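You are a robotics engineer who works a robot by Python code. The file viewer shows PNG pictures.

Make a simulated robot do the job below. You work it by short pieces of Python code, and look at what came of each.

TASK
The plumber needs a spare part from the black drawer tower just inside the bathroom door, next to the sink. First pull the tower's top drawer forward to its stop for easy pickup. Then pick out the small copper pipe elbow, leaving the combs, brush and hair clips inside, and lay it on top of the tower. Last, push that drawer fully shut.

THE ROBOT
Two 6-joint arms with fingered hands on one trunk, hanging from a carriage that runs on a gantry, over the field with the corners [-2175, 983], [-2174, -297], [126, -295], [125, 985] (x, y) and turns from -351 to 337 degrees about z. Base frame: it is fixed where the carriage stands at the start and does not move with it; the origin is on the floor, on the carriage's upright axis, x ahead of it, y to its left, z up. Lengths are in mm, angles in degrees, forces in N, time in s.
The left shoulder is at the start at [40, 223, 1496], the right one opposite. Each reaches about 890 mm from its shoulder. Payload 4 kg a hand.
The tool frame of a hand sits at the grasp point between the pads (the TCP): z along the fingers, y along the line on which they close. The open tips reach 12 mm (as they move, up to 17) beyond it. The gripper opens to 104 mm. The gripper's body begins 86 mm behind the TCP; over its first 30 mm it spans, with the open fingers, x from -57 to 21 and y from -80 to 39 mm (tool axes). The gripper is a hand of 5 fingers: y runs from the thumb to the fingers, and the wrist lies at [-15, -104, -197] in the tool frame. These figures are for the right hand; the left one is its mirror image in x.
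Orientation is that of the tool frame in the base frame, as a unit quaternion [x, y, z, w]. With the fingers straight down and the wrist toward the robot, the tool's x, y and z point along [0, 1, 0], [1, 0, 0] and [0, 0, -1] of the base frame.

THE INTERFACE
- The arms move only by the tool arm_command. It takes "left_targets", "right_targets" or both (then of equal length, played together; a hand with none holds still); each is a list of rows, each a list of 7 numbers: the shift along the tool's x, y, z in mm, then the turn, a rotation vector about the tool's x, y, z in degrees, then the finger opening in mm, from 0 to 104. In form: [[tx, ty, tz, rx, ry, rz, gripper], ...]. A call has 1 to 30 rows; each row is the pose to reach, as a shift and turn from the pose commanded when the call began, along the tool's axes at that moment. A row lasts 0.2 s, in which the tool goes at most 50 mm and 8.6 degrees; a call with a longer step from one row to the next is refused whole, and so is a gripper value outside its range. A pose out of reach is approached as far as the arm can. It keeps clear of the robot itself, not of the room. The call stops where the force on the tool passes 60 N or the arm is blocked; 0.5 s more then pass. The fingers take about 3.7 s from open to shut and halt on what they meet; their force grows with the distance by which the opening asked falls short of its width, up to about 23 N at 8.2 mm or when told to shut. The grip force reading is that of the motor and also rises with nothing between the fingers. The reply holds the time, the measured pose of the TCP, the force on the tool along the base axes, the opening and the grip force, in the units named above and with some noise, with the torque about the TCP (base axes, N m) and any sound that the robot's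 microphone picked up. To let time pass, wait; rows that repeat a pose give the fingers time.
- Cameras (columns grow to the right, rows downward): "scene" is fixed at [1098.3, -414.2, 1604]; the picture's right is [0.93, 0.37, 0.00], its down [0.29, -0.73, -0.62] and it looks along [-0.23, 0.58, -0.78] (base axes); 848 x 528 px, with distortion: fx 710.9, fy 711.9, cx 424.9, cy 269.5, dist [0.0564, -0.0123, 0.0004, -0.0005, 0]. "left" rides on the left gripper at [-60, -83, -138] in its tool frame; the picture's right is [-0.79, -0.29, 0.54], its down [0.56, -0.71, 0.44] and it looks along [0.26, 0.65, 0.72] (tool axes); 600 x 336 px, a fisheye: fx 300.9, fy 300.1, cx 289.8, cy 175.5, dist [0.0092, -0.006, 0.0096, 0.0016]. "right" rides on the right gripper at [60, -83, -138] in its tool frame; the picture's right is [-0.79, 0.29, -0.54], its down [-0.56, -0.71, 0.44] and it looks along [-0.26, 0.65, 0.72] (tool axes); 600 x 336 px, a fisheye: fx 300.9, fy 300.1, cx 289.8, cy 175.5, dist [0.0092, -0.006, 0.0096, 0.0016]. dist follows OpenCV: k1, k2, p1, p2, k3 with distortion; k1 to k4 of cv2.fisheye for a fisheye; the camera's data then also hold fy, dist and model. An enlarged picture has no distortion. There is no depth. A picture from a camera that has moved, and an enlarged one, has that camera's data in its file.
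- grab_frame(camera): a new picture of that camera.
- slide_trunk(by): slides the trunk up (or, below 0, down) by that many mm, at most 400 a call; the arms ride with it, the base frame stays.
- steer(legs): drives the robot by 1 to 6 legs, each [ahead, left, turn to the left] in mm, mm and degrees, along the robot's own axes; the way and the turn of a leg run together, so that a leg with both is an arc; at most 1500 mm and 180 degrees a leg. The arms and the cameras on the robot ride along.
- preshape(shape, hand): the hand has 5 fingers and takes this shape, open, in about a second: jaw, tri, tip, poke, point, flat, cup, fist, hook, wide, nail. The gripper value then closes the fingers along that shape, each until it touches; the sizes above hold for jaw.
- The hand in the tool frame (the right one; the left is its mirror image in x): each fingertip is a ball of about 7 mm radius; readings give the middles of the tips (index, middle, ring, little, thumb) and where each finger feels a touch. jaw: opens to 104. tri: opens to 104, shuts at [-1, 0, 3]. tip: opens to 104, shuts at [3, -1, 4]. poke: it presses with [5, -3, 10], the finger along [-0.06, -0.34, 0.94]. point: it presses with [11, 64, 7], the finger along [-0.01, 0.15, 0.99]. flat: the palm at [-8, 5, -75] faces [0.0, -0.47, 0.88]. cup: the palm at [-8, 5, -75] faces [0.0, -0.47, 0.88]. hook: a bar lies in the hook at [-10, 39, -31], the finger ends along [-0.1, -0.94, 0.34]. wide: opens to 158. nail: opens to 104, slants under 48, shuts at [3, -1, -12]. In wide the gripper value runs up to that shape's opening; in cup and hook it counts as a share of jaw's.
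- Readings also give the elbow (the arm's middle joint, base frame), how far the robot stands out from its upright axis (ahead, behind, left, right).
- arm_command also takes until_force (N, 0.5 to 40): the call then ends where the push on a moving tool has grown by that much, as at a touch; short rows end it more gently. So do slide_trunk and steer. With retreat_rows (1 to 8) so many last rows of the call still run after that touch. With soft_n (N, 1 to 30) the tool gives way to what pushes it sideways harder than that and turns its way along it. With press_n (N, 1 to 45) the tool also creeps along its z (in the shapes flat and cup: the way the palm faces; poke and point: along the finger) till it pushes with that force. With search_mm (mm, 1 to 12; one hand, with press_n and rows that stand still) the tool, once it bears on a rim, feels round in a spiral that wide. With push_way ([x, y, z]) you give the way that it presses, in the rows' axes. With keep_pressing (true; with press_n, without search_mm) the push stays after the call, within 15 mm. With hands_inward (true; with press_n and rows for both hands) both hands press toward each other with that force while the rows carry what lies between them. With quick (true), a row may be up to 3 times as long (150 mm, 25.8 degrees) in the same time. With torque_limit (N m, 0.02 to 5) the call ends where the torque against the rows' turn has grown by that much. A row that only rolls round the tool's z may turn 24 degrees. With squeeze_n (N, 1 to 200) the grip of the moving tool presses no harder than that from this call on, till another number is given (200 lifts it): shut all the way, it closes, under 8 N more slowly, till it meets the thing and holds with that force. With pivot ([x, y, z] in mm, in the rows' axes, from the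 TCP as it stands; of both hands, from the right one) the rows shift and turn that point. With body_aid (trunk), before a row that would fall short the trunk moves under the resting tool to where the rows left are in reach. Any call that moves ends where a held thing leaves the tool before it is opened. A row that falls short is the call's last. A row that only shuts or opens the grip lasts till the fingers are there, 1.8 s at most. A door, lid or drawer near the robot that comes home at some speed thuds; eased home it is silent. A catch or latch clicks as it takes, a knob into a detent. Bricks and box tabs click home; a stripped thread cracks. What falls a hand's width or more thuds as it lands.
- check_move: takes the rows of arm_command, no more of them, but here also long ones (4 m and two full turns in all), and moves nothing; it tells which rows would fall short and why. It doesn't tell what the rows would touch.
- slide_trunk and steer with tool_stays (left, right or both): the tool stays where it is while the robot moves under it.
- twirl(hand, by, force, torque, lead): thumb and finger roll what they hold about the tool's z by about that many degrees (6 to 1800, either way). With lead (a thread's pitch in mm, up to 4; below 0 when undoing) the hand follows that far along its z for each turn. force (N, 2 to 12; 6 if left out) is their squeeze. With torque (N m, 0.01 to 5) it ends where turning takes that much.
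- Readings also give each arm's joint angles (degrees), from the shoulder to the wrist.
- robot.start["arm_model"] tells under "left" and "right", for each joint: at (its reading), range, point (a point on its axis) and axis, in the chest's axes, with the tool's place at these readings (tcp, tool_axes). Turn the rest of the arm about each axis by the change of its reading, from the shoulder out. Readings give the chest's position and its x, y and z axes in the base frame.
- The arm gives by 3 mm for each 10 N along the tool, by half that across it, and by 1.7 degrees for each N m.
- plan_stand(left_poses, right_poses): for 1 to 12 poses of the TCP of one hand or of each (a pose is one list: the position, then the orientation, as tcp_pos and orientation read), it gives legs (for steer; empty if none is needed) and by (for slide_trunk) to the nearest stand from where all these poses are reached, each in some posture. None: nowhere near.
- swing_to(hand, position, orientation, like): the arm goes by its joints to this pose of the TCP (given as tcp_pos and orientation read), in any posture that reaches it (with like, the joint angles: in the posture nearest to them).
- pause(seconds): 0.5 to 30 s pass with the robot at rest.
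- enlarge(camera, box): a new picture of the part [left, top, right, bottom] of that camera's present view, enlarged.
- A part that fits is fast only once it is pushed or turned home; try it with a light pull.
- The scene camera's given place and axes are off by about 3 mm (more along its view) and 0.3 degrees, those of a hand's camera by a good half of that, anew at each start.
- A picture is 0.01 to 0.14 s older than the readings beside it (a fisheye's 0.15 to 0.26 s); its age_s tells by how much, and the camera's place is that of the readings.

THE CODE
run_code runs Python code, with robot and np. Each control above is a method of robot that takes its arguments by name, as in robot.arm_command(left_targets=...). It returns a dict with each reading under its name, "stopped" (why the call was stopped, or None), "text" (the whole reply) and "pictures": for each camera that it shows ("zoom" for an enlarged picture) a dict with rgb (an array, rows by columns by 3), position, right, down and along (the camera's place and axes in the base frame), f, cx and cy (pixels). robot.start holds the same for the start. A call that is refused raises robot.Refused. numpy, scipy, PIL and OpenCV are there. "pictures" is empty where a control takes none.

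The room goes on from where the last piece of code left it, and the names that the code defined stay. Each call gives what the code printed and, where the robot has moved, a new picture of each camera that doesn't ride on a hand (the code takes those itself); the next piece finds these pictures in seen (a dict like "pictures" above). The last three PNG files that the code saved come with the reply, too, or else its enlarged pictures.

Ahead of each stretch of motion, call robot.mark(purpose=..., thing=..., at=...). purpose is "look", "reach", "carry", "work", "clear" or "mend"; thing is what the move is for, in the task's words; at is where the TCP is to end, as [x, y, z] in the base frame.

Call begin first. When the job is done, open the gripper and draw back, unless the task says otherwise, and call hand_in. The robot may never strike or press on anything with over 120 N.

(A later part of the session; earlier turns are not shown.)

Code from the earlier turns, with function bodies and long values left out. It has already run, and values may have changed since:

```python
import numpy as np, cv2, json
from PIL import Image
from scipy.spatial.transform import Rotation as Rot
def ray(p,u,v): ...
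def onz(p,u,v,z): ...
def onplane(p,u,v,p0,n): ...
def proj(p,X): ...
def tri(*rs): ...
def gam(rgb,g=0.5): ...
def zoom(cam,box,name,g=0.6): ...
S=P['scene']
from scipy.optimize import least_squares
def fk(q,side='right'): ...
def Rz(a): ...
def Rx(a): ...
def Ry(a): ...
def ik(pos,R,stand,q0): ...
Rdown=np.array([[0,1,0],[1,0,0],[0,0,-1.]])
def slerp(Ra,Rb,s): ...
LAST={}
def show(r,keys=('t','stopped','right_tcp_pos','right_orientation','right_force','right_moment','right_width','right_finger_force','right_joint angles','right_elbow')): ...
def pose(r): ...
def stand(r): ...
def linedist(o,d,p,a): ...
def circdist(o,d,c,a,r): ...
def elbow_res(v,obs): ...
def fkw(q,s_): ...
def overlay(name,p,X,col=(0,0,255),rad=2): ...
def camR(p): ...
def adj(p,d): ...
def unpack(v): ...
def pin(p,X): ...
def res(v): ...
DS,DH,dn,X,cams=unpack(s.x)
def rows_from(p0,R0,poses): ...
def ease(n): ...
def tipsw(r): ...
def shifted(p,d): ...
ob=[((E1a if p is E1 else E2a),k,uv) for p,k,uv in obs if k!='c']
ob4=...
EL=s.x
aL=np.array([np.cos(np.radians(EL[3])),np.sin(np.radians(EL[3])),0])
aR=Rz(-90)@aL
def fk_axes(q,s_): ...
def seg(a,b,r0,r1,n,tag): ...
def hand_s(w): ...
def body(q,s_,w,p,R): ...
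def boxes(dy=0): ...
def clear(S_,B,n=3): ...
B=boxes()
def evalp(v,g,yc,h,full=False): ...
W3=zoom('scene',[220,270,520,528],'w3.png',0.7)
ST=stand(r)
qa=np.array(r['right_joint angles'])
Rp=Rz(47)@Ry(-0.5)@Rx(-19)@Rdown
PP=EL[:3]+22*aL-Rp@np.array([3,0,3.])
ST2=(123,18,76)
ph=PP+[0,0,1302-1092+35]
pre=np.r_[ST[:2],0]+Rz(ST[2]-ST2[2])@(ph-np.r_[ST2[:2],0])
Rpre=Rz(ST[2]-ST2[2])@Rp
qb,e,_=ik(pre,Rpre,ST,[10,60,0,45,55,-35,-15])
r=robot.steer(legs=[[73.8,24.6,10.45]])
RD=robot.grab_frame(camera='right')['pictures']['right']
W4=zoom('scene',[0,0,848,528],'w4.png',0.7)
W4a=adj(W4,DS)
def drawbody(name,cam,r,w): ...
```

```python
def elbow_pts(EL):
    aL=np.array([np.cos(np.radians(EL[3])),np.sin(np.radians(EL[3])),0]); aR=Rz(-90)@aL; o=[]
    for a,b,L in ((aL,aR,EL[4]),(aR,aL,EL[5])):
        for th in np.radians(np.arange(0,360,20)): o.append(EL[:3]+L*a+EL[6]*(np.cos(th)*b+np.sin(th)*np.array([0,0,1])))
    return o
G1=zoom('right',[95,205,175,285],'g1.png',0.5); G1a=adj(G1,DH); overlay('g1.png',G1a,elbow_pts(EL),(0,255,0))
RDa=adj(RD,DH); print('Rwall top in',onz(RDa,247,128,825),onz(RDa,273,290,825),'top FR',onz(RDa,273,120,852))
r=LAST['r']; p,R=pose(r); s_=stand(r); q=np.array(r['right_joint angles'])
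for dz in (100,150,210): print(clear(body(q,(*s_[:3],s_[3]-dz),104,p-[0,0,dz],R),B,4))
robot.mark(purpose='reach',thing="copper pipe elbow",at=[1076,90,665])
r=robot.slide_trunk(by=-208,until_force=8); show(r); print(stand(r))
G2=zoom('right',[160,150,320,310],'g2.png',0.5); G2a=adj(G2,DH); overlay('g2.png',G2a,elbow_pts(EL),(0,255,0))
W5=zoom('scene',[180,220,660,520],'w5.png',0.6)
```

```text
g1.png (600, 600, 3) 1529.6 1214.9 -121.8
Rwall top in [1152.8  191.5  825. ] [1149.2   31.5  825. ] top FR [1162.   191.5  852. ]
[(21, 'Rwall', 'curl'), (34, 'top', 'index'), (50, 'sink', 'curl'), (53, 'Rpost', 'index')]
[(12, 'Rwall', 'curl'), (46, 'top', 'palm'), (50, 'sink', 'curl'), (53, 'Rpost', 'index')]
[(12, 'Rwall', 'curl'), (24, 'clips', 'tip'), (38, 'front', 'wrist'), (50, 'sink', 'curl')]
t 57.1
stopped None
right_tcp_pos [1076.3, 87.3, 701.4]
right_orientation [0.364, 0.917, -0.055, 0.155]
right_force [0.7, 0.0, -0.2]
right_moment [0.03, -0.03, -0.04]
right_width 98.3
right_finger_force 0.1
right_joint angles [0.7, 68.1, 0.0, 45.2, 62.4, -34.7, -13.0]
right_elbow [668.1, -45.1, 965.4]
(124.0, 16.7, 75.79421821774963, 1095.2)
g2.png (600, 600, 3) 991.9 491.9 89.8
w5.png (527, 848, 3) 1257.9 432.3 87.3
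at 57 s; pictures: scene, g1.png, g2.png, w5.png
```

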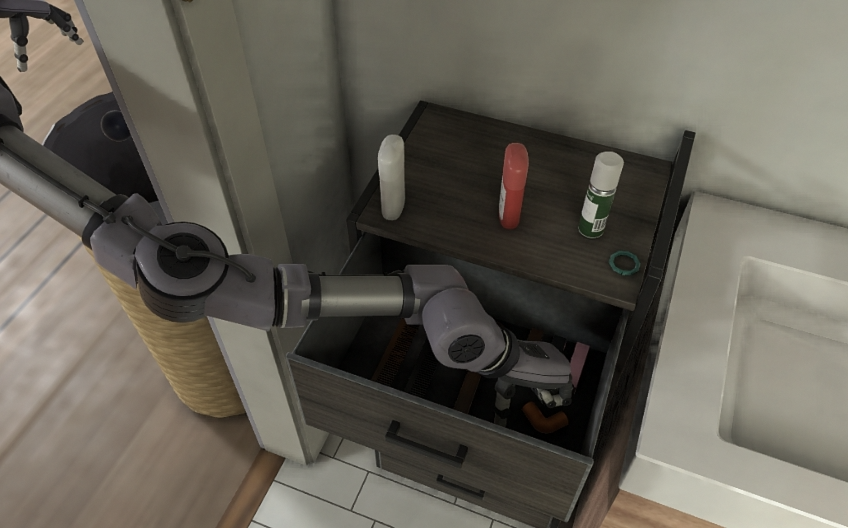

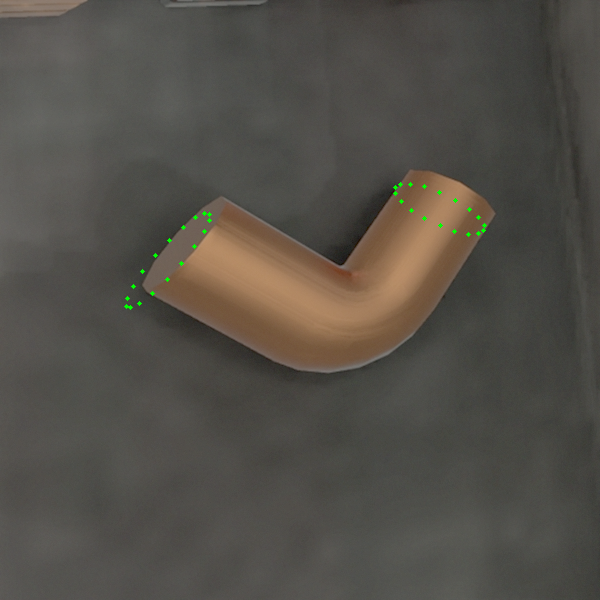

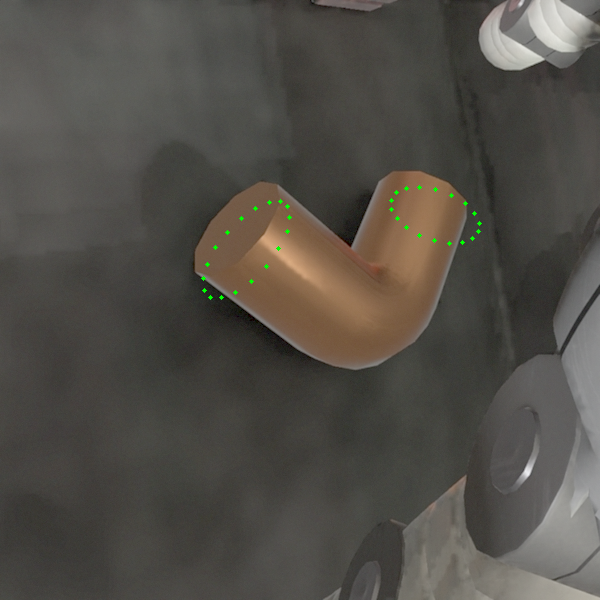

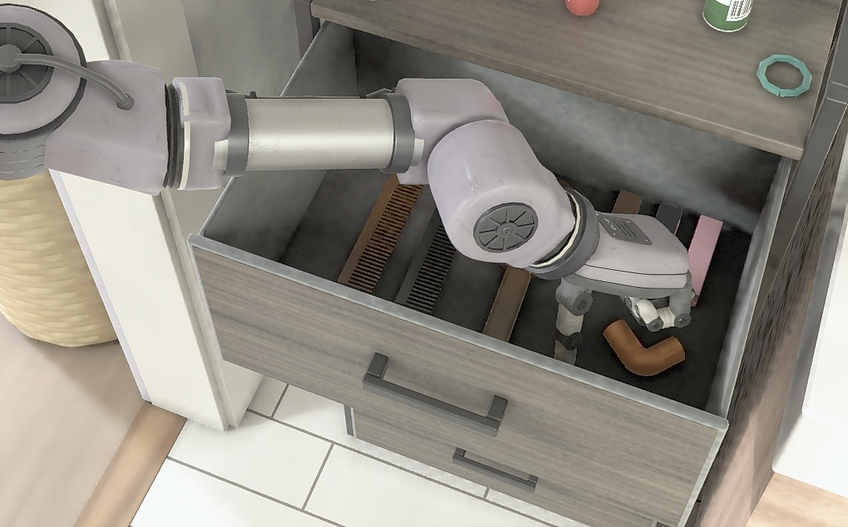

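```python
og2=[(G2a,'sL',(285,190)),(G2a,'sL',(345,242)),(G2a,'sL',(205,279)),(G2a,'sL',(295,349)),(G2a,'sR',(377,188)),(G2a,'sR',(355,240)),(G2a,'sR',(464,222)),(G2a,'sR',(436,305)),
(G2a,'eL',(195,257)),(G2a,'eL',(206,231)),(G2a,'eL',(224,205)),(G2a,'eL',(246,187)),(G2a,'eL',(265,182)),(G2a,'eL',(272,223)),(G2a,'eL',(248,253)),(G2a,'eR',(392,172)),(G2a,'eR',(414,171)),(G2a,'eR',(437,177)),(G2a,'eR',(456,190))]
og1=[(G1a,'sL',(235,203)),(G1a,'sL',(325,259)),(G1a,'sL',(150,292)),(G1a,'sL',(265,358)),(G1a,'sR',(405,177)),(G1a,'sR',(356,252)),(G1a,'sR',(490,222)),(G1a,'sR',(425,318)),
(G1a,'eL',(150,267)),(G1a,'eL',(167,240)),(G1a,'eL',(190,214)),(G1a,'eR',(428,171)),(G1a,'eR',(460,181)),(G1a,'eR',(484,199))]
for nm,o in [('g1g2',og1+og2),('g2+scene',og2+ob4),('g2+E1',og2+ob[:13]),('all',og2*3+og1+ob4+ob)]:
    s=least_squares(elbow_res,EL,args=(o,),diff_step=1e-4); print(nm,s.x,np.abs(s.fun).max().round(2))
EL2=s.x
s=least_squares(lambda v:np.r_[elbow_res(v,og2),(v[2]-662)*3],EL,diff_step=1e-4); print('g2 only',s.x)
```

```text
g1g2 [1097.3   80.   652.3  138.5   41.1   37.2   11.1] 1.65
g2+scene [1091.6   80.1  657.3  138.8   40.    36.    10.8] 1.92
g2+E1 [1098.3   80.7  652.4  138.6   41.    37.1   11.3] 1.19
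all [1092.8   80.   657.4  138.8   41.1   36.2   10.8] 3.19
g2 only [1087.9   81.7  662.   138.8   38.4   34.7   10.6]
at 57 s; pictures: none, as the robot has not moved
```

```python
r=LAST['r']; T=tipsw(r); print(T)
W6=zoom('scene',[485,370,595,445],'w6.png',0.5); W6a=adj(W6,DS); overlay('w6.png',W6a,T); overlay('w6.png',W6a,elbow_pts(EL),(0,255,0),1); print(proj(W6a,T))
q=np.array(r['right_joint angles']); p,R=pose(r); ax=fk_axes(q,stand(r)); Wc=p+R@[-15,-104,-197]
W7=zoom('scene',[410,300,530,385],'w7.png',0.7); W7a=adj(W7,DS); overlay('w7.png',W7a,[Wc+ax[5]*d for d in (25,30,35,40)])
G3=zoom('right',[100,20,360,280],'g3.png',0.45); G3a=adj(G3,DH)
```

```text
[[1108.7  136.   695.6]
 [1068.2   87.7  748.6]
 [1076.2   76.8  762.1]
 [1083.6   65.6  773.2]
 [1036.1   44.1  700. ]]
w6.png (527, 848, 3) 5016.1 -385.1 -705.2
[[629.4 112.5]
 [405.9 115.4]
 [440.3 141. ]
 [471.2 174.4]
 [156.  369. ]]
w7.png (527, 848, 3) 4423.2 143.6 -189.5
g3.png (600, 600, 3) 550.9 451.8 367.8
at 57 s; pictures: w6.png, w7.png, g3.png
```

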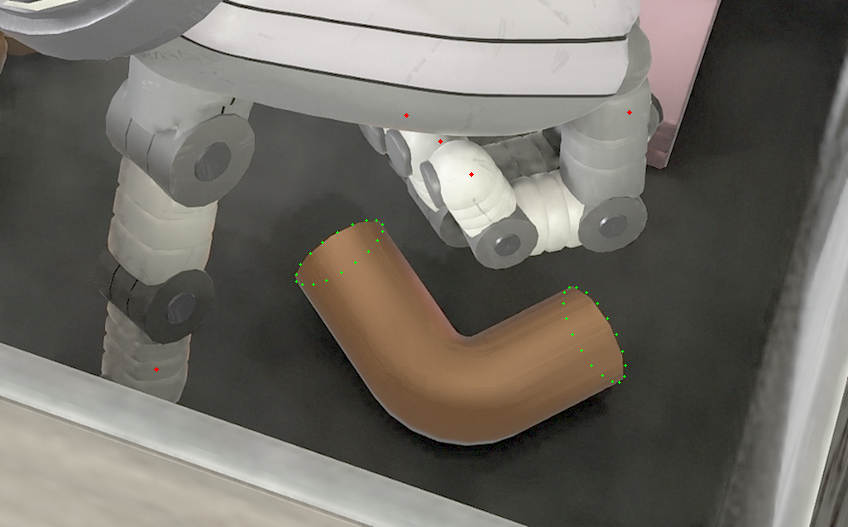

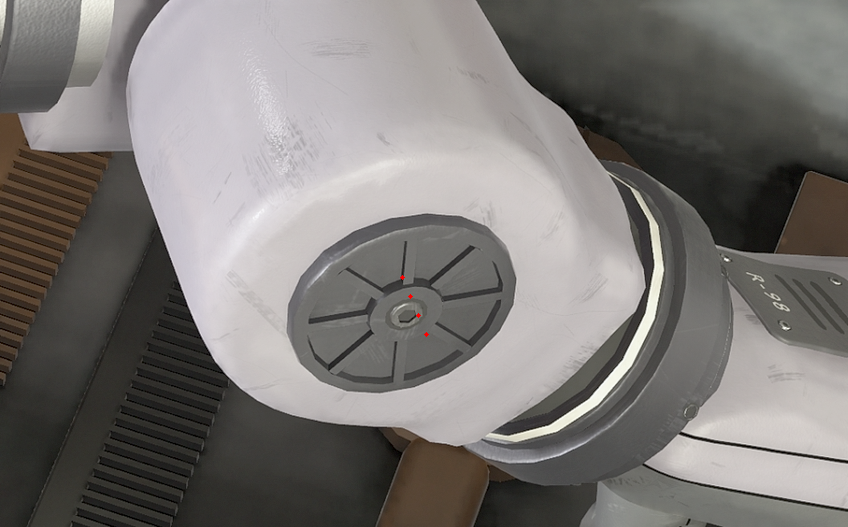

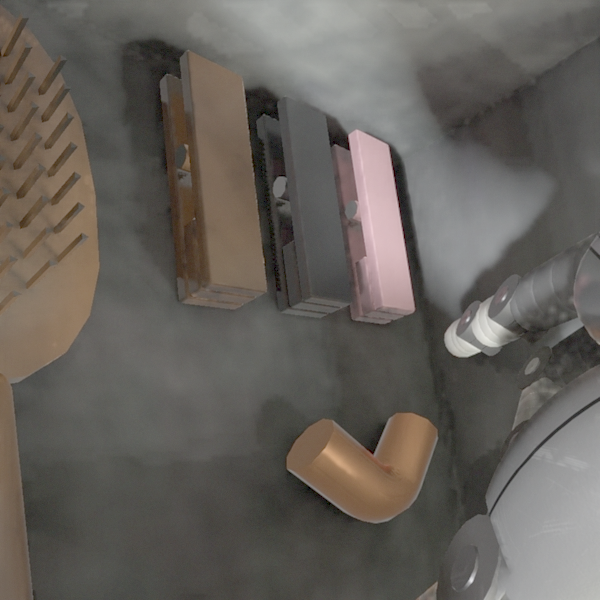

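```python
r=LAST['r']; p0,R0=pose(r); s_=stand(r)
C3=np.array([1093,80,657.]); GP=C3+23*aL
Rp=Rz(44)@Ry(-2)@Rx(-18)@Rdown
PP=GP-Rp@np.array([3.5,-0.5,3.]); 
q,e,pts=ik(PP,Rp,s_,r['right_joint angles']); print(PP,q,e,clear(body(q,s_,44,PP,Rp),B,5))
pt=PP+[0,0,4]; n=12; sx=ease(7).tolist()+[1]*5
poses=[]
for i,s in enumerate(ease(n)):
    p=p0+(pt-p0)*np.array([sx[i],sx[i],s**1.4]); poses.append((p,slerp(R0,Rp,sx[i]),98-(98-44)*min(1,(i+1)/9)))
rows=rows_from(p0,R0,poses); c=robot.check_move(right_targets=rows); print(c['text'][-400:])
```

```text
[1077.5   93.6  660.9] [ 20.   59.8   0.   28.   55.9 -32.7 -25.3] 1.3871269354287499e-12 [(12, 'Rwall', 'curl'), (12, 'clips', 'index'), (27, 'Lwall', 'fore2'), (28, 'front', 'wrist'), (45, 'top', 'wrist')]
every row is in reach
right fingertips at the last pose, as now bent (base frame): [[1113.0, 140.0, 661.0], [1070.0, 92.0, 713.0], [1076.0, 81.0, 726.0], [1083.0, 69.0, 737.0], [1035.0, 51.0, 663.0]]
at 57 s; pictures: scene
```

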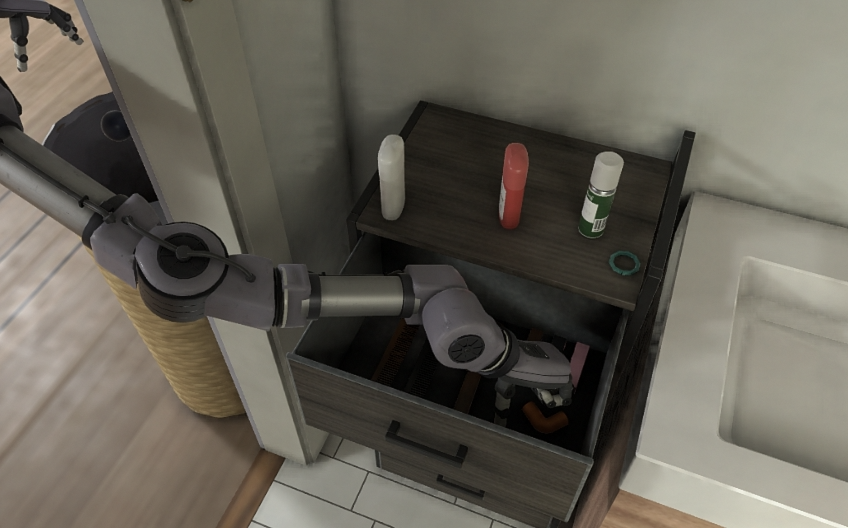

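```python
robot.mark(purpose='reach',thing="copper pipe elbow",at=PP.round().tolist())
r=robot.arm_command(right_targets=rows,until_force=5); show(r); print(r['right_fingertips'],r.get('right_touch'),stand(r)); T=tipsw(r); print(T)
G4=zoom('right',[190,130,350,290],'g4.png',0.5); G4a=adj(G4,DH); overlay('g4.png',G4a,T[[0,4]]); overlay('g4.png',G4a,elbow_pts(np.r_[C3,EL[3:]]),(0,255,0),1)
W8=zoom('scene',[485,380,595,455],'w8.png',0.5); W8a=adj(W8,DS); overlay('w8.png',W8a,T)
```

```text
t 59.9
stopped None
right_tcp_pos [1076.7, 92.4, 665.7]
right_orientation [0.385, 0.909, -0.048, 0.151]
right_force [-0.2, 0.6, -0.9]
right_moment [-0.01, 0.0, -0.03]
right_width 43.6
right_finger_force 0.0
right_joint angles [17.1, 60.8, 0.0, 30.9, 56.4, -33.4, -23.1]
right_elbow [659.8, 3.4, 943.8]
[[8.1, 27.9, 4.0], [-9.5, -4.7, -46.7], [-26.4, -7.0, -55.2], [-42.4, -9.9, -61.5], [-0.9, -29.9, 3.3]] None (124.1, 16.7, 75.79421821774963, 1095.2)
[[1092.3  116.6  660.2]
 [1068.5   92.1  712.9]
 [1075.9   80.6  726.2]
 [1082.9   68.9  737. ]
 [1056.7   70.2  662. ]]
g4.png (600, 600, 3) 1042.7 377.6 165.2
w8.png (527, 848, 3) 5021.7 -386.0 -776.1
at 60 s; pictures: scene, g4.png, w8.png
```

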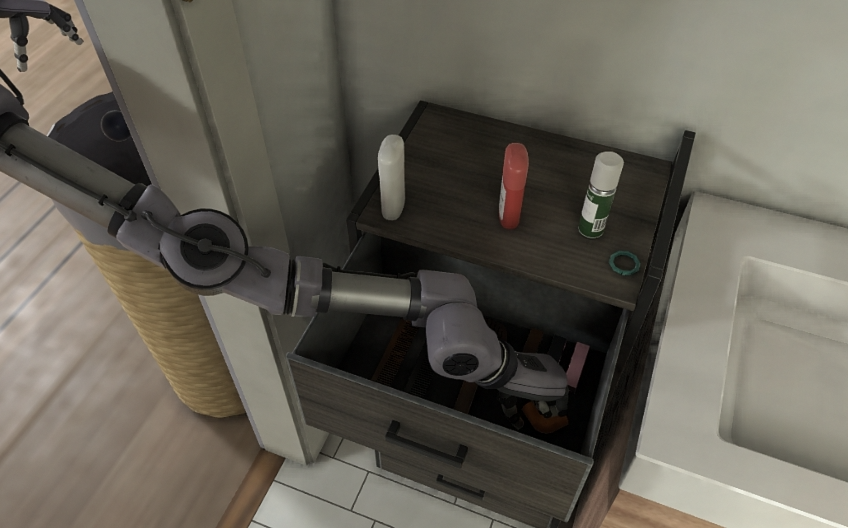

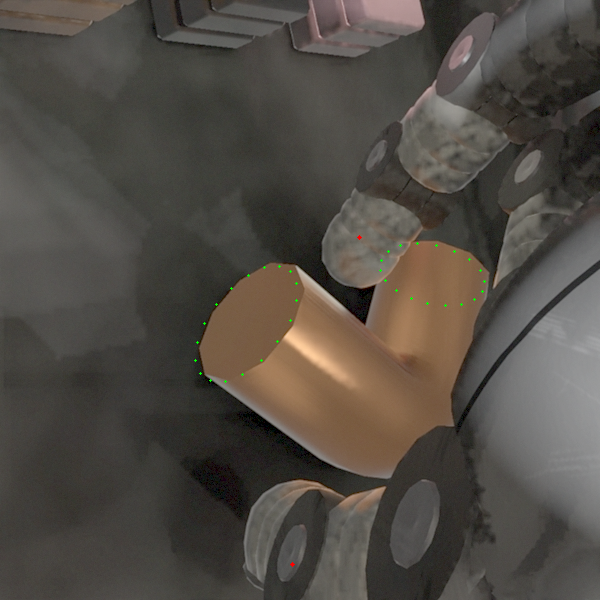

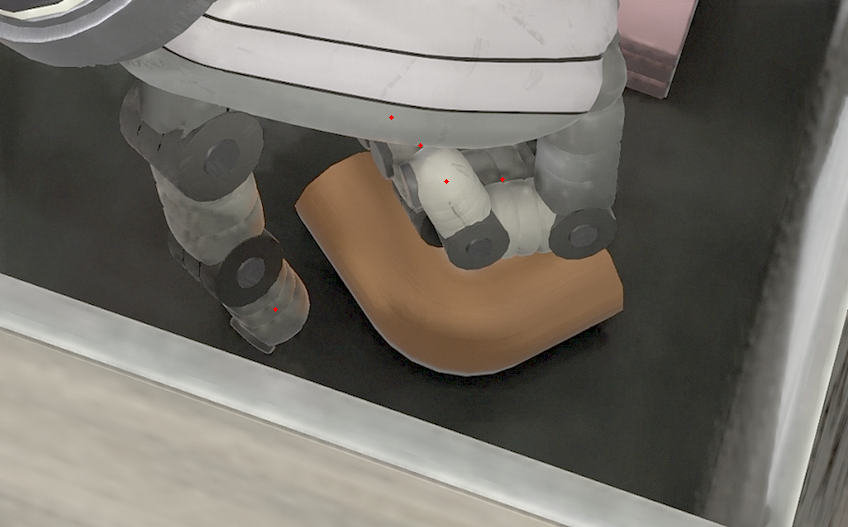

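```python
p0,R0=pose(LAST['r']); d=-1.3*aL+2*aR+np.array([0,0,-4.])
poses=[(p0+d*0.5,R0,40),(p0+d,R0,35),(p0+d,R0,0),(p0+d,R0,0),(p0+d,R0,0)]
r=robot.arm_command(right_targets=rows_from(p0,R0,poses),squeeze_n=16); show(r); print(r['right_fingertips'],r.get('right_touch')); T=tipsw(r); print(T); RGRIP=r
G5=zoom('right',[190,130,350,290],'g5.png',0.5); G5a=adj(G5,DH); overlay('g5.png',G5a,T[[0,4]]); overlay('g5.png',G5a,elbow_pts(np.r_[C3,EL[3:]]),(0,255,0),1)
W9=zoom('scene',[485,380,595,455],'w9.png',0.5)
```

```text
t 62.8
stopped None
right_tcp_pos [1079.8, 93.5, 662.1]
right_orientation [0.388, 0.908, -0.045, 0.151]
right_force [-0.2, -0.5, -1.1]
right_moment [-0.02, -0.02, -0.02]
right_width 18.8
right_finger_force 16.2
right_joint angles [28.6, 59.1, 0.0, 19.7, 56.1, -32.3, -34.0]
right_elbow [661.4, 39.0, 953.8]
[[6.8, 14.2, 3.1], [-9.1, -2.9, -56.6], [-26.8, -6.3, -64.5], [-41.6, -9.0, -68.3], [-1.7, -15.9, 1.7]] [[6.6, 10.1, 2.5], None, None, None, [-0.5, -11.3, 2.1]]
[[1086.3  107.4  657.6]
 [1070.1   96.5  718.6]
 [1077.3   83.4  731.5]
 [1084.2   72.1  739.6]
 [1069.9   80.9  660.4]]
g5.png (600, 600, 3) 1042.7 377.6 165.2
w9.png (527, 848, 3) 5021.7 -386.0 -776.1
at 63 s; pictures: scene, g5.png, w9.png
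```

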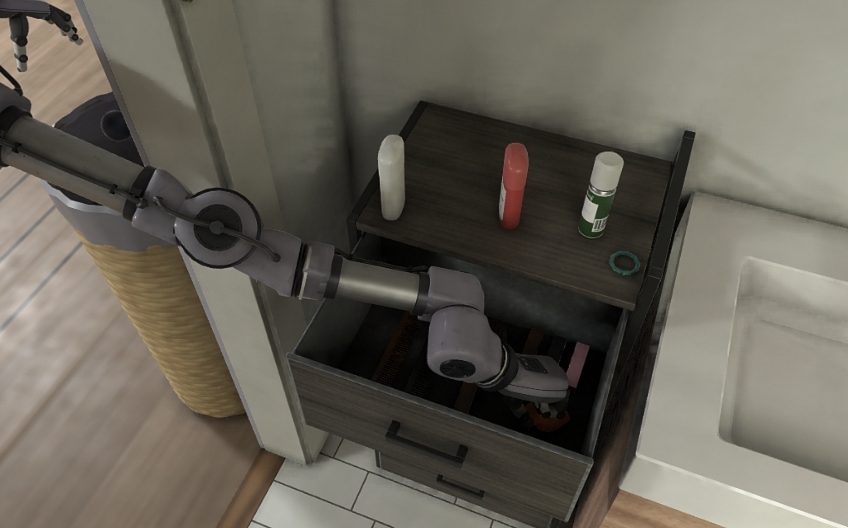

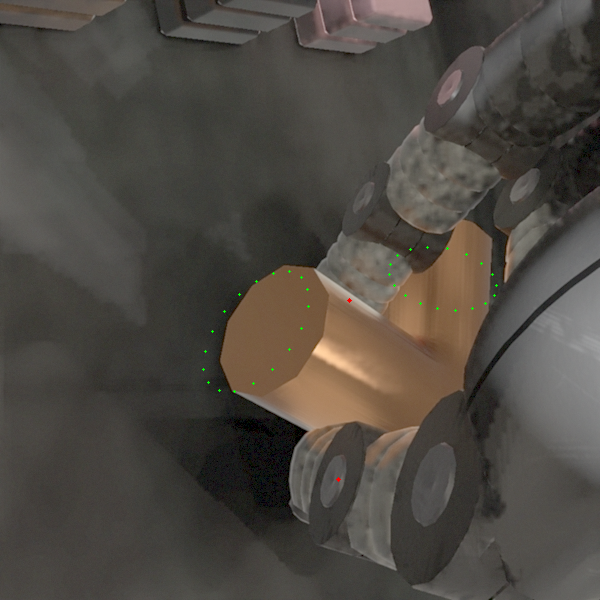

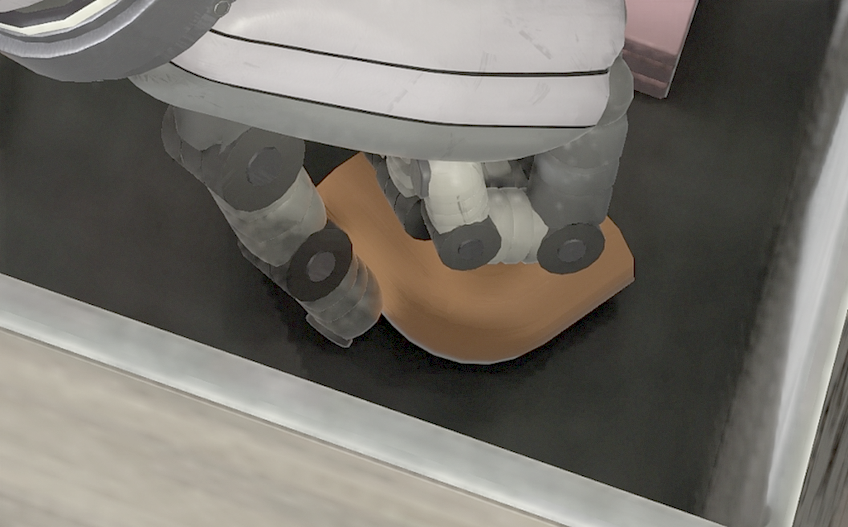

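```python
r=LAST['r']; p,R=pose(r); s_=stand(r); q=np.array(r['right_joint angles'])
cs=[clear(body(q,(*s_[:3],s_[3]+dz),20,p+[0,0,dz],R),B,3) for dz in (0,50,100,150,200,235)]; print(*cs,sep='\n')
assert min(c[0][0] for c in cs)>5
robot.mark(purpose='carry',thing="copper pipe elbow",at=[895,225,868])
r=robot.slide_trunk(by=235); show(r); print(r['right_fingertips'],r.get('right_touch'),stand(r)); T=tipsw(r); RLIFT=r
G6=zoom('right',[190,130,350,290],'g6.png',0.6); G6a=adj(G6,DH)
u=proj(adj(S,DS),pose(r)[0])[0]
W10=zoom('scene',[int(u[0]-50),int(u[1]-35),int(u[0]+60),int(u[1]+40)],'w10.png',0.6); W10a=adj(W10,DS); overlay('w10.png',W10a,T)
G7=zoom('right',[0,0,260,130],'g7.png',0.7); G7a=adj(G7,DH)
```

```text
[(10, 'Rwall', 'curl'), (18, 'clips', 'index'), (30, 'front', 'wrist')]
[(10, 'Rwall', 'curl'), (32, 'jamb', 'upper'), (48, 'sink', 'curl')]
[(10, 'Rwall', 'curl'), (32, 'jamb', 'upper'), (39, 'top', 'palm')]
[(21, 'Rwall', 'curl'), (32, 'jamb', 'upper'), (44, 'top', 'index')]
[(32, 'jamb', 'upper'), (55, 'sink', 'curl'), (58, 'top', 'index')]
[(32, 'jamb', 'upper'), (77, 'sink', 'curl'), (79, 'Rpost', 'index')]
t 66.0
stopped None
right_tcp_pos [1078.2, 93.5, 895.6]
right_orientation [0.387, 0.908, -0.046, 0.151]
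right_force [0.6, 0.4, -0.6]
right_moment [0.02, 0.0, 0.01]
right_width 18.9
right_finger_force 15.3
right_joint angles [28.5, 59.1, 0.0, 19.7, 56.2, -32.3, -34.1]
right_elbow [663.3, 37.2, 1186.3]
[[6.8, 14.2, 3.1], [-10.7, -1.8, -59.6], [-25.6, -5.8, -65.3], [-42.9, -7.5, -70.9], [-0.3, -16.3, 2.3]] [[6.0, 9.9, 2.7], None, None, None, [-0.7, -11.3, 2.2]] (122.8, 17.4, 75.79421821774963, 1329.6)
g6.png (600, 600, 3) 1042.7 377.6 165.2
w10.png (527, 848, 3) 5005.1 -573.4 -129.5
g7.png (600, 600, 3) 378.5 637.7 522.5
at 66 s; pictures: scene, g6.png, w10.png, g7.png
```

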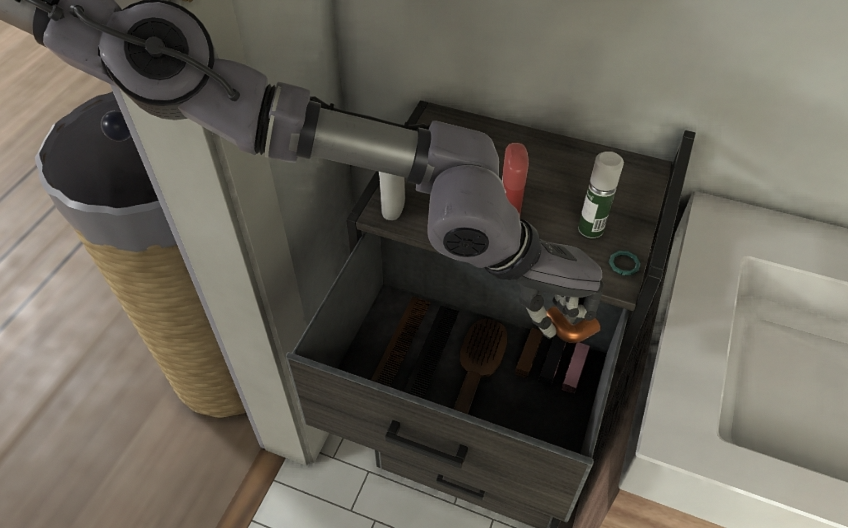

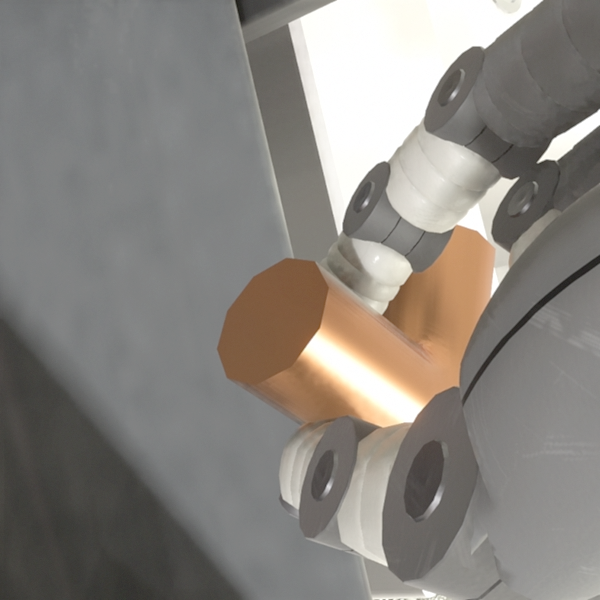

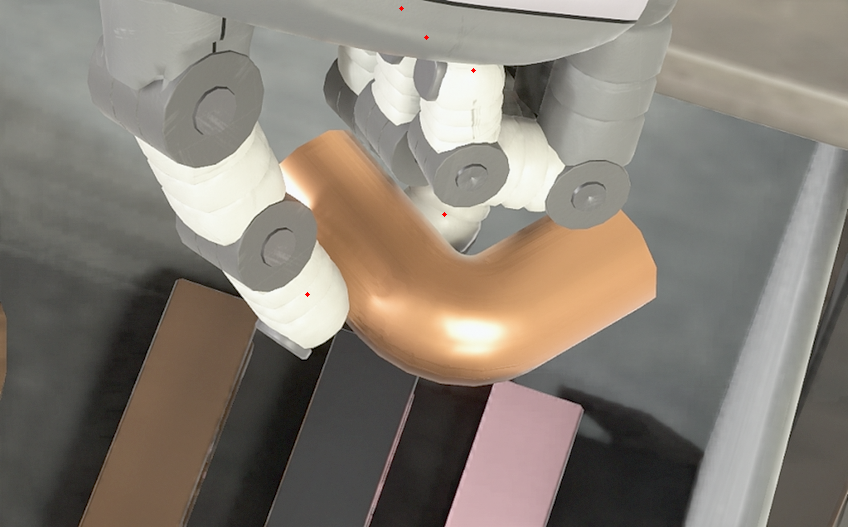

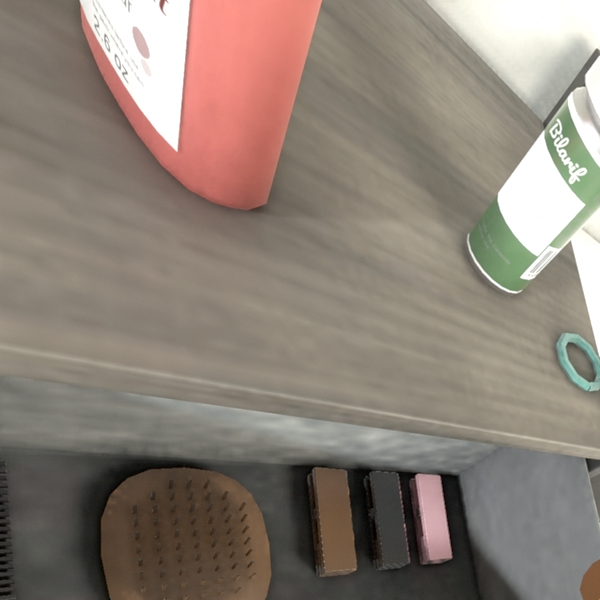

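```python
def elbow_res3(v,obs):
    c=v[:3]; M=Rot.from_rotvec(np.radians(v[3:6])).as_matrix(); a,b=M@aL,M@aR; out=[]; r_=10.8
    for p,kind,uv in obs:
        o,d=ray(p,*uv)
        out.append({'sL':lambda:linedist(o,d,c,a)-r_,'sR':lambda:linedist(o,d,c,b)-r_,'eL':lambda:circdist(o,d,c+40*a,a,r_),'eR':lambda:circdist(o,d,c+36*b,b,r_)}[kind]())
    return np.array(out)
oh=[(G6a,'eL',(218,347)),(G6a,'eL',(229,308)),(G6a,'eL',(255,274)),(G6a,'eL',(289,258)),(G6a,'eL',(316,262)),(G6a,'eL',(328,288)),(G6a,'eL',(320,327)),(G6a,'eL',(293,365)),(G6a,'eL',(255,387)),(G6a,'eL',(226,377)),
(G6a,'sL',(290,420)),(G6a,'sL',(375,307)),(G6a,'sR',(493,270)),(G6a,'eR',(460,226)),(G6a,'eR',(479,233)),(G6a,'eR',(492,247)),
(W10a,'sL',(355,142)),(W10a,'sL',(440,238)),(W10a,'sR',(490,248)),(W10a,'sR',(540,218)),(W10a,'sR',(650,301)),(W10a,'sR',(550,360)),(W10a,'eR',(642,236)),(W10a,'eR',(657,267)),(W10a,'eL',(300,145)),(W10a,'eL',(330,130))]
s=least_squares(elbow_res3,[1094,81,891,10,-10,0.1],args=(oh,),x_scale=1,diff_step=None); print(s.x,np.abs(s.fun).max())
M=Rot.from_rotvec(np.radians(s.x[3:6])).as_matrix(); r=LAST['r']; p0,R0=pose(r); s_=stand(r); q0_=np.array(r['right_joint angles'])
cT=R0.T@(s.x[:3]-p0); aT=R0.T@M@aL; bT=R0.T@M@aR
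with np.printoptions(precision=2): print('legs in base',M@aL,M@aR,'corner in tool',cT)
print('red front',onz(G7a,245,208,852),onz(G7a,185,185,852),onz(G7a,82,25,852),'green',onz(G7a,480,272,852),'edge',onz(G7a,10,348,852),onz(G7a,590,447,852))
B2={k:v for k,v in B.items() if k not in('white','red','green')}
CYL=[((804,222),13,972,'white'),((799,236),15,972,'white'),((795,250),13,972,'white'),((965,267),13,972,'red'),((961,281),15,972,'red'),((957,295),13,972,'red'),((1074.5,297),19,986,'green')]
def clear2(S_,n=4):
    out=clear(S_,B2,20); C=np.array([s[0] for s in S_]); rr=np.array([s[1] for s in S_]); bb={}
    for c,rad,zt,k in CYL:
        d=np.hypot(np.maximum(0,np.linalg.norm(C[:,:2]-c,axis=1)-rad),np.maximum(0,C[:,2]-zt))-rr; i=d.argmin(); bb[k]=min(bb.get(k,(999,)),(round(float(d[i])),k,S_[i][2]))
    return sorted(out+list(bb.values()))[:n]
def elb_s(p,R): c=p+R@cT; return seg(c+4*R@(aT+bT),c+36*R@aT,11,11,4,'part')+seg(c+4*R@(aT+bT),c+32*R@bT,11,11,4,'part')
nrm=np.cross(M@aR,M@aL); lev=Rot.align_vectors([[0,0,1]],[nrm])[0].as_matrix()
res=[]
for dy in (0,15,30,45,60):
  R=Rz(dy)@lev@R0
  for x in (880,890,900,1030,1045,1060):
    for y in (215,225,235):
      p=np.array([x,y,863-(R@cT)[2]]); q,e,_=ik(p,R,s_,q0_)
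      if e>0.5 or q[0]<-45: continue
      E_=elb_s(p,R); c=[a for a in clear2(body(q,s_,36,p,R)+E_,8) if not(a[1] in('top','back'))][:3]
      res.append((c[0][0],dy,p,round(min(a[0][1] for a in E_)-11-187.5),q,c))
for a in sorted(res,key=lambda a:-a[0])[:16]: print(*a)
```

```text
[1092.5   81.2  893.3    4.2    3.4    4.1] 2.392272757602065
legs in base [-0.8   0.6   0.09] [0.6  0.8  0.02] corner in tool [-17.09   1.65   8.1 ]
red front [974.7 259.  852. ] [961.1 257.6 852. ] [943.6 299.5 852. ] green [1068.7  286.5  852. ] edge [931.2 188.9 852. ] [1127.3  190.1  852. ]
18 30 [900.  215.  863.6] 17 [-24.2  61.5   0.   82.8  27.2 -25.   15.7] [(18, 'white', 'palm'), (19, 'red', 'curl'), (94, 'Lpost', 'cam')]
18 60 [900.  215.  863.6] 9 [-22.4  71.7   0.   75.3 108.7 -23.7 -75.6] [(18, 'red', 'curl'), (24, 'white', 'palm'), (90, 'jamb', 'upper')]
16 60 [890.  225.  863.6] 19 [-22.8  71.    0.   78.3 101.9 -22.4 -68.8] [(16, 'white', 'palm'), (23, 'red', 'curl'), (90, 'Lpost', 'index')]
15 45 [900.  215.  863.6] 13 [-27.2  67.2   0.   82.3  57.5 -16.2 -17.8] [(15, 'red', 'curl'), (24, 'white', 'palm'), (95, 'jamb', 'upper')]
15 60 [890.  215.  863.6] 9 [-26.1  73.4   0.   78.4 108.8 -20.1 -72.9] [(15, 'white', 'palm'), (27, 'red', 'curl'), (90, 'Lpost', 'index')]
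15 60 [890.  235.  863.6] 29 [-19.5  68.6   0.   77.8  96.5 -24.8 -66.1] [(15, 'white', 'palm'), (19, 'red', 'curl'), (90, 'Lpost', 'index')]
14 45 [890.  215.  863.6] 13 [-29.8  67.6   0.   84.2  50.7 -14.9 -10.1] [(14, 'white', 'palm'), (23, 'red', 'curl'), (95, 'jamb', 'upper')]
14 45 [890.  225.  863.6] 23 [-26.1  65.7   0.   83.8  52.4 -18.  -14.2] [(14, 'white', 'palm'), (19, 'red', 'curl'), (95, 'jamb', 'upper')]
14 60 [900.  225.  863.6] 19 [-19.3  69.5   0.   75.  102.8 -25.7 -72.2] [(14, 'red', 'curl'), (26, 'white', 'palm'), (90, 'jamb', 'upper')]
12 15 [1030.   215.   863.6] 13 [ 21.   50.2   0.   38.5  40.7 -31.9 -25. ] [(12, 'red', 'palm'), (24, 'jamb', 'upper'), (28, 'green', 'index')]
11 30 [900.  225.  863.6] 27 [-20.8  59.7   0.   82.4  28.7 -27.3  11.6] [(11, 'red', 'curl'), (14, 'white', 'palm'), (91, 'Lpost', 'cam')]
10 30 [1030.   215.   863.6] 17 [ 27.2  53.3   0.   29.9  67.9 -35.3 -64.3] [(10, 'red', 'palm'), (20, 'jamb', 'upper'), (28, 'green', 'part')]
10 45 [890.  235.  863.6] 33 [-22.5  63.8   0.   83.2  53.1 -21.  -17.3] [(10, 'white', 'palm'), (15, 'red', 'curl'), (94, 'jamb', 'upper')]
10 45 [900.  225.  863.6] 23 [-23.6  65.3   0.   81.7  57.9 -19.3 -20.7] [(10, 'red', 'curl'), (23, 'white', 'palm'), (94, 'jamb', 'upper')]
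10 60 [900.  235.  863.6] 29 [-16.1  67.4   0.   74.6  97.8 -27.8 -69.8] [(10, 'red', 'curl'), (25, 'white', 'palm'), (89, 'jamb', 'upper')]
9 30 [890.  215.  863.6] 17 [-26.2  61.9   0.   84.7  23.6 -25.   20.3] [(9, 'white', 'palm'), (25, 'red', 'curl'), (91, 'Lpost', 'thumb')]
at 66 s; pictures: none, as the robot has not moved
```

```python
def res4(v): return np.r_[elbow_res3(v[:6],oh[:16]),elbow_res3(np.r_[v[:3]+v[6:9],v[3:6]],oh[16:]),v[6:9]*0.1]
s=least_squares(res4,[1094,81,891,10,-10,0.1,0,0,0]); M=Rot.from_rotvec(np.radians(s.x[3:6])).as_matrix()
with np.printoptions(precision=2): print(s.x,np.abs(s.fun).max(),M@aL,M@aR)
cT=R0.T@(s.x[:3]-p0); aT=R0.T@M@aL; bT=R0.T@M@aR
nrm=np.cross(M@aR,M@aL); lev=Rot.align_vectors([[0,0,1]],[nrm])[0].as_matrix()
res=[]
for fl in (0.5,1):
 for dy in (25,32,40,48):
  R=Rz(dy)@slerp(np.eye(3),lev,fl)@R0
  for x in (885,890,895,900):
    for y in (222,):
      p=np.array([x,y,863-(R@cT)[2]]); q,e,_=ik(p,R,s_,q0_)
      if e>0.5: continue
      E_=elb_s(p,R); c=[a for a in clear2(body(q,s_,36,p,R)+E_,8) if not(a[1] in('top','back'))][:3]
      res.append((c[0][0],fl,dy,p,round(min(a[0][1] for a in E_)-11-187.5),q,c,R))
res.sort(key=lambda a:-a[0])
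for a in res[:10]: print(*a[:-1])
```

```text
[1094.3    81.97  894.12    0.56    3.3     5.08   -2.23   -2.01   -0.35] 0.4723337641147438 [-0.81  0.59  0.05] [ 0.58  0.81 -0.03]
18 0.5 40 [890. 222. 864.] 22 [-26.6  66.5   0.   83.4  53.5 -18.   -7.9] [(18, 'red', 'curl'), (19, 'white', 'palm'), (95, 'jamb', 'upper')]
18 0.5 48 [890. 222. 864.] 20 [-26.   69.9   0.   81.8  79.9 -17.7 -36.2] [(18, 'red', 'curl'), (20, 'white', 'palm'), (93, 'jamb', 'upper')]
18 1 48 [890.  222.  863.5] 20 [-27.4  69.7   0.   82.5  77.1 -14.9 -33.9] [(18, 'white', 'palm'), (19, 'red', 'curl'), (93, 'jamb', 'upper')]
17 1 25 [900.  222.  863.5] 25 [-22.2  59.9   0.   82.1  25.  -25.9  21.6] [(17, 'red', 'curl'), (17, 'white', 'palm'), (92, 'Lpost', 'cam')]
17 1 32 [895.  222.  863.5] 25 [-25.   62.5   0.   82.7  33.  -20.6  12.4] [(17, 'red', 'curl'), (17, 'white', 'palm'), (96, 'Lpost', 'cam')]
17 1 40 [890.  222.  863.5] 22 [-27.5  65.7   0.   83.4  48.1 -16.   -3.9] [(17, 'white', 'palm'), (19, 'red', 'curl'), (96, 'Lwall', 'part')]
16 0.5 25 [900. 222. 864.] 25 [-21.7  60.7   0.   82.2  29.6 -27.   18.4] [(16, 'red', 'curl'), (18, 'white', 'palm'), (95, 'jamb', 'upper')]
16 0.5 32 [895. 222. 864.] 25 [-24.4  63.3   0.   82.8  38.2 -22.1   8.7] [(16, 'red', 'curl'), (18, 'white', 'palm'), (95, 'jamb', 'upper')]
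15 0.5 48 [885. 222. 864.] 20 [-27.6  70.3   0.   83.2  77.1 -16.5 -32.7] [(15, 'white', 'palm'), (23, 'red', 'curl'), (92, 'Lwall', 'part')]
15 1 40 [895.  222.  863.5] 22 [-26.3  65.6   0.   82.5  51.3 -16.5  -7.5] [(15, 'red', 'curl'), (22, 'white', 'palm'), (95, 'jamb', 'upper')]
at 66 s; pictures: none, as the robot has not moved
```

```python
from math import comb
def bez(Ps,t): n=len(Ps)-1; return sum(comb(n,i)*t**i*(1-t)**(n-i)*np.array(P_,float) for i,P_ in enumerate(Ps))
Rpl=Rz(32)@slerp(np.eye(3),lev,0.5)@R0; PL=np.array([893,224,864.])
ctrl=[p0,(1000,140,896),(905,160,892),PL+[0,0,12]]; n=16; q=q0_; poses=[]
for s in ease(n):
    p=bez(ctrl,s); R=slerp(R0,Rpl,min(1,s*1.1)); poses.append((p,R,0)); q,e,_=ik(p,R,s_,q); print(p,q,round(e,1),clear2(body(q,s_,20,p,R)+elb_s(p,R),3))
rows=rows_from(p0,R0,poses); print(robot.check_move(right_targets=rows)['text'][-400:])
```

```text
[1075.6   95.1  895.6] [ 37.7  58.6   0.   10.7  55.8 -31.4 -42.9] 0.0 [(13, 'jamb', 'upper'), (66, 'Rwall', 'part'), (67, 'sink', 'part')]
[1068.    99.4  895.6] [ 46.5  58.4   0.    2.   56.1 -29.9 -52.4] 0.2 [(-1, 'jamb', 'upper'), (70, 'Rwall', 'part'), (72, 'top', 'part')]
[1056.2  105.8  895.6] [ 47.   58.4   0.    2.   57.5 -31.7 -55. ] 8.0 [(-2, 'jamb', 'upper'), (66, 'top', 'part'), (77, 'Rwall', 'part')]
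[1040.7  113.6  895.4] [ 47.5  58.3   0.    2.   59.4 -34.2 -58.4] 17.9 [(-2, 'jamb', 'upper'), (58, 'top', 'part'), (88, 'Rpost', 'part')]
[1022.3  122.5  895.1] [ 47.9  58.2   0.    2.   61.7 -37.2 -62.2] 29.3 [(-3, 'jamb', 'upper'), (50, 'top', 'part'), (88, 'red', 'palm')]
[1002.1  131.9  894.4] [ 48.2  58.1   0.    2.   64.2 -40.6 -66.4] 41.1 [(-4, 'jamb', 'upper'), (42, 'top', 'part'), (73, 'red', 'palm')]
[981.2 141.8 893.4] [ 48.4  58.    0.    2.   66.8 -44.1 -70.6] 52.6 [(-5, 'jamb', 'upper'), (34, 'top', 'part'), (61, 'red', 'palm')]
[960.8 152.2 892. ] [ 48.4  57.7   0.    2.   69.4 -47.4 -74.8] 62.9 [(-6, 'jamb', 'upper'), (29, 'top', 'part'), (54, 'red', 'palm')]
[942.1 163.  890.1] [ 48.4  57.3   0.    2.   71.7 -50.4 -78.7] 71.2 [(-7, 'jamb', 'upper'), (25, 'top', 'part'), (50, 'red', 'index')]
[926.2 174.2 887.8] [ 48.4  56.7   0.    2.   73.7 -52.8 -82.2] 77.2 [(-10, 'jamb', 'upper'), (23, 'top', 'part'), (43, 'red', 'part')]
[913.5 185.7 885.3] [ 48.5  56.    0.    2.   75.1 -54.5 -85.3] 80.7 [(-12, 'jamb', 'upper'), (21, 'top', 'part'), (35, 'red', 'part')]
[904.3 197.  882.7] [ 48.8  55.2   0.    2.   75.9 -55.6 -87.8] 82.0 [(-15, 'jamb', 'upper'), (18, 'top', 'part'), (31, 'red', 'part')]
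[898.4 207.4 880.1] [ 49.1  54.4   0.    2.   76.4 -56.1 -89.8] 81.5 [(-19, 'jamb', 'upper'), (16, 'top', 'part'), (26, 'red', 'curl')]
[895. 216. 878.] [ 49.8  53.4   0.    2.   75.  -55.3 -88.9] 81.9 [(-23, 'jamb', 'upper'), (14, 'top', 'part'), (20, 'red', 'curl')]
[893.4 221.9 876.5] [ 50.2  52.8   0.    2.   74.1 -54.7 -88.2] 81.6 [(-26, 'jamb', 'upper'), (12, 'top', 'part'), (17, 'red', 'curl')]
[893. 224. 876.] [ 50.4  52.5   0.    2.   73.7 -54.4 -88. ] 81.4 [(-27, 'jamb', 'upper'), (12, 'top', 'part'), (16, 'red', 'curl')]
every row is in reach
right fingertips at the last pose, as now bent (base frame): [[892.0, 239.0, 873.0], [883.0, 222.0, 936.0], [896.0, 215.0, 948.0], [908.0, 209.0, 958.0], [892.0, 208.0, 875.0]]
at 66 s; pictures: scene
```

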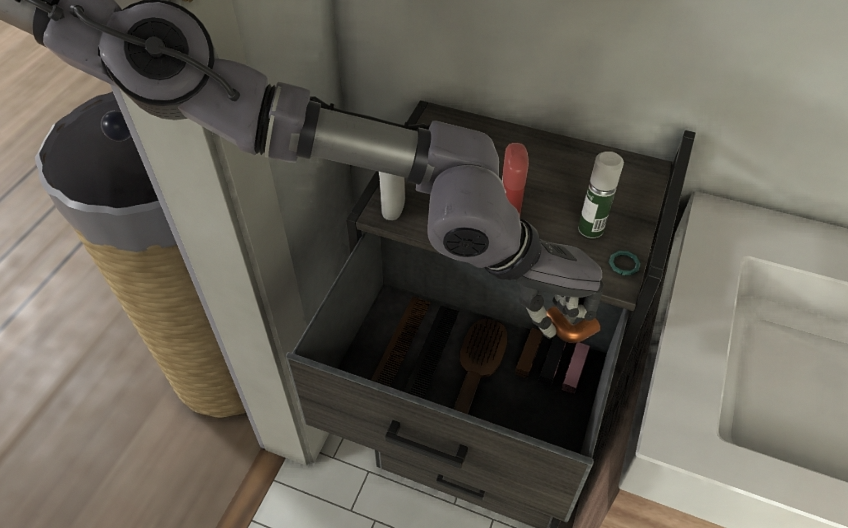

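```python
for j4 in (10,14,17,20,23):
    qq=q0_.copy(); qq[3]=j4; pts=fk(qq)[2]; print(j4,np.linalg.norm(pts[5]-pts[1]).round(2),end='; ')
print()
q=np.array([10,60,0,40,55,-33,-20.])
for p,R,_ in poses:
    q,e,_=ik(p,R,s_,q); print(p,q,round(e,1),clear2(body(q,s_,20,p,R)+elb_s(p,R),3))
c=robot.check_move(right_targets=rows); print({k:v for k,v in c.items() if k!='pictures'})
```

```text
10 663.54; 14 665.15; 17 665.82; 20 666.04; 23 665.81; 
[1075.6   95.1  895.6] [ 18.7  60.1   0.   29.3  56.3 -32.8 -24.9] 0.0 [(53, 'jamb', 'upper'), (66, 'Rwall', 'part'), (67, 'sink', 'part')]
[1068.    99.4  895.6] [  9.4  61.4   0.   38.2  56.6 -32.3 -16.7] 0.0 [(68, 'jamb', 'upper'), (70, 'Rwall', 'part'), (72, 'top', 'part')]
[1056.2  105.8  895.6] [  0.3  63.2   0.   46.6  56.5 -30.7  -8.7] 0.0 [(66, 'top', 'part'), (77, 'Rwall', 'part'), (78, 'jamb', 'upper')]
[1040.7  113.6  895.4] [ -8.6  65.4   0.   54.5  55.4 -28.3  -0.6] 0.0 [(58, 'top', 'part'), (86, 'jamb', 'upper'), (88, 'Rpost', 'part')]
[1022.3  122.5  895.1] [-17.3  67.9   0.   61.5  52.8 -24.9   8.2] 0.0 [(50, 'top', 'part'), (88, 'red', 'palm'), (90, 'jamb', 'upper')]
[1002.1  131.9  894.4] [-25.7  70.6   0.   67.5  47.8 -20.9  18.2] 0.0 [(42, 'top', 'part'), (73, 'red', 'palm'), (92, 'jamb', 'upper')]
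[981.2 141.8 893.4] [-33.2  73.2   0.   72.   39.6 -16.7  30.1] 0.0 [(34, 'top', 'part'), (61, 'red', 'palm'), (85, 'white', 'cam')]
[960.8 152.2 892. ] [-39.3  75.4   0.   74.8  28.3 -12.8  43.4] 0.0 [(29, 'top', 'part'), (54, 'red', 'palm'), (78, 'white', 'cam')]
[942.1 163.  890.1] [-42.8  76.5   0.   76.3  17.1 -10.   54.5] 0.0 [(25, 'top', 'part'), (50, 'red', 'index'), (70, 'back', 'part')]
[926.2 174.2 887.8] [-43.3  76.4   0.   77.9  12.   -9.2  57.3] 0.0 [(23, 'top', 'part'), (43, 'red', 'part'), (61, 'back', 'part')]
[913.5 185.7 885.3] [-41.5  75.1   0.   80.4  15.6 -10.4  49.7] 0.0 [(21, 'top', 'part'), (35, 'red', 'part'), (49, 'white', 'palm')]
[904.3 197.  882.7] [-38.2  73.    0.   82.6  23.3 -12.6  37.5] 0.0 [(18, 'top', 'part'), (31, 'red', 'part'), (37, 'white', 'palm')]
[898.4 207.4 880.1] [-34.5  70.9   0.   84.   30.7 -15.   25.7] 0.0 [(16, 'top', 'part'), (26, 'red', 'curl'), (28, 'white', 'palm')]
[895. 216. 878.] [-30.8  68.5   0.   84.6  33.8 -18.4  19.6] 0.0 [(14, 'top', 'part'), (20, 'red', 'curl'), (21, 'white', 'palm')]
[893.4 221.9 876.5] [-28.2  66.8   0.   84.7  35.4 -20.5  15.9] 0.0 [(12, 'top', 'part'), (17, 'red', 'curl'), (17, 'white', 'palm')]
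[893. 224. 876.] [-27.3  66.2   0.   84.7  35.9 -21.2  14.7] 0.0 [(12, 'top', 'part'), (16, 'red', 'curl'), (16, 'white', 'palm')]
{'stopped': None, 'text': 'every row is in reach\nright fingertips at the last pose, as now bent (base frame): [[892.0, 239.0, 873.0], [883.0, 222.0, 936.0], [896.0, 215.0, 948.0], [908.0, 209.0, 958.0], [892.0, 208.0, 875.0]]', 'every row is in reach': '', 'right fingertips at the last pose, as now bent (base frame)': [[892.0, 239.0, 873.0], [883.0, 222.0, 936.0], [896.0, 215.0, 948.0], [908.0, 209.0, 958.0], [892.0, 208.0, 875.0]]}
at 66 s; pictures: scene
```

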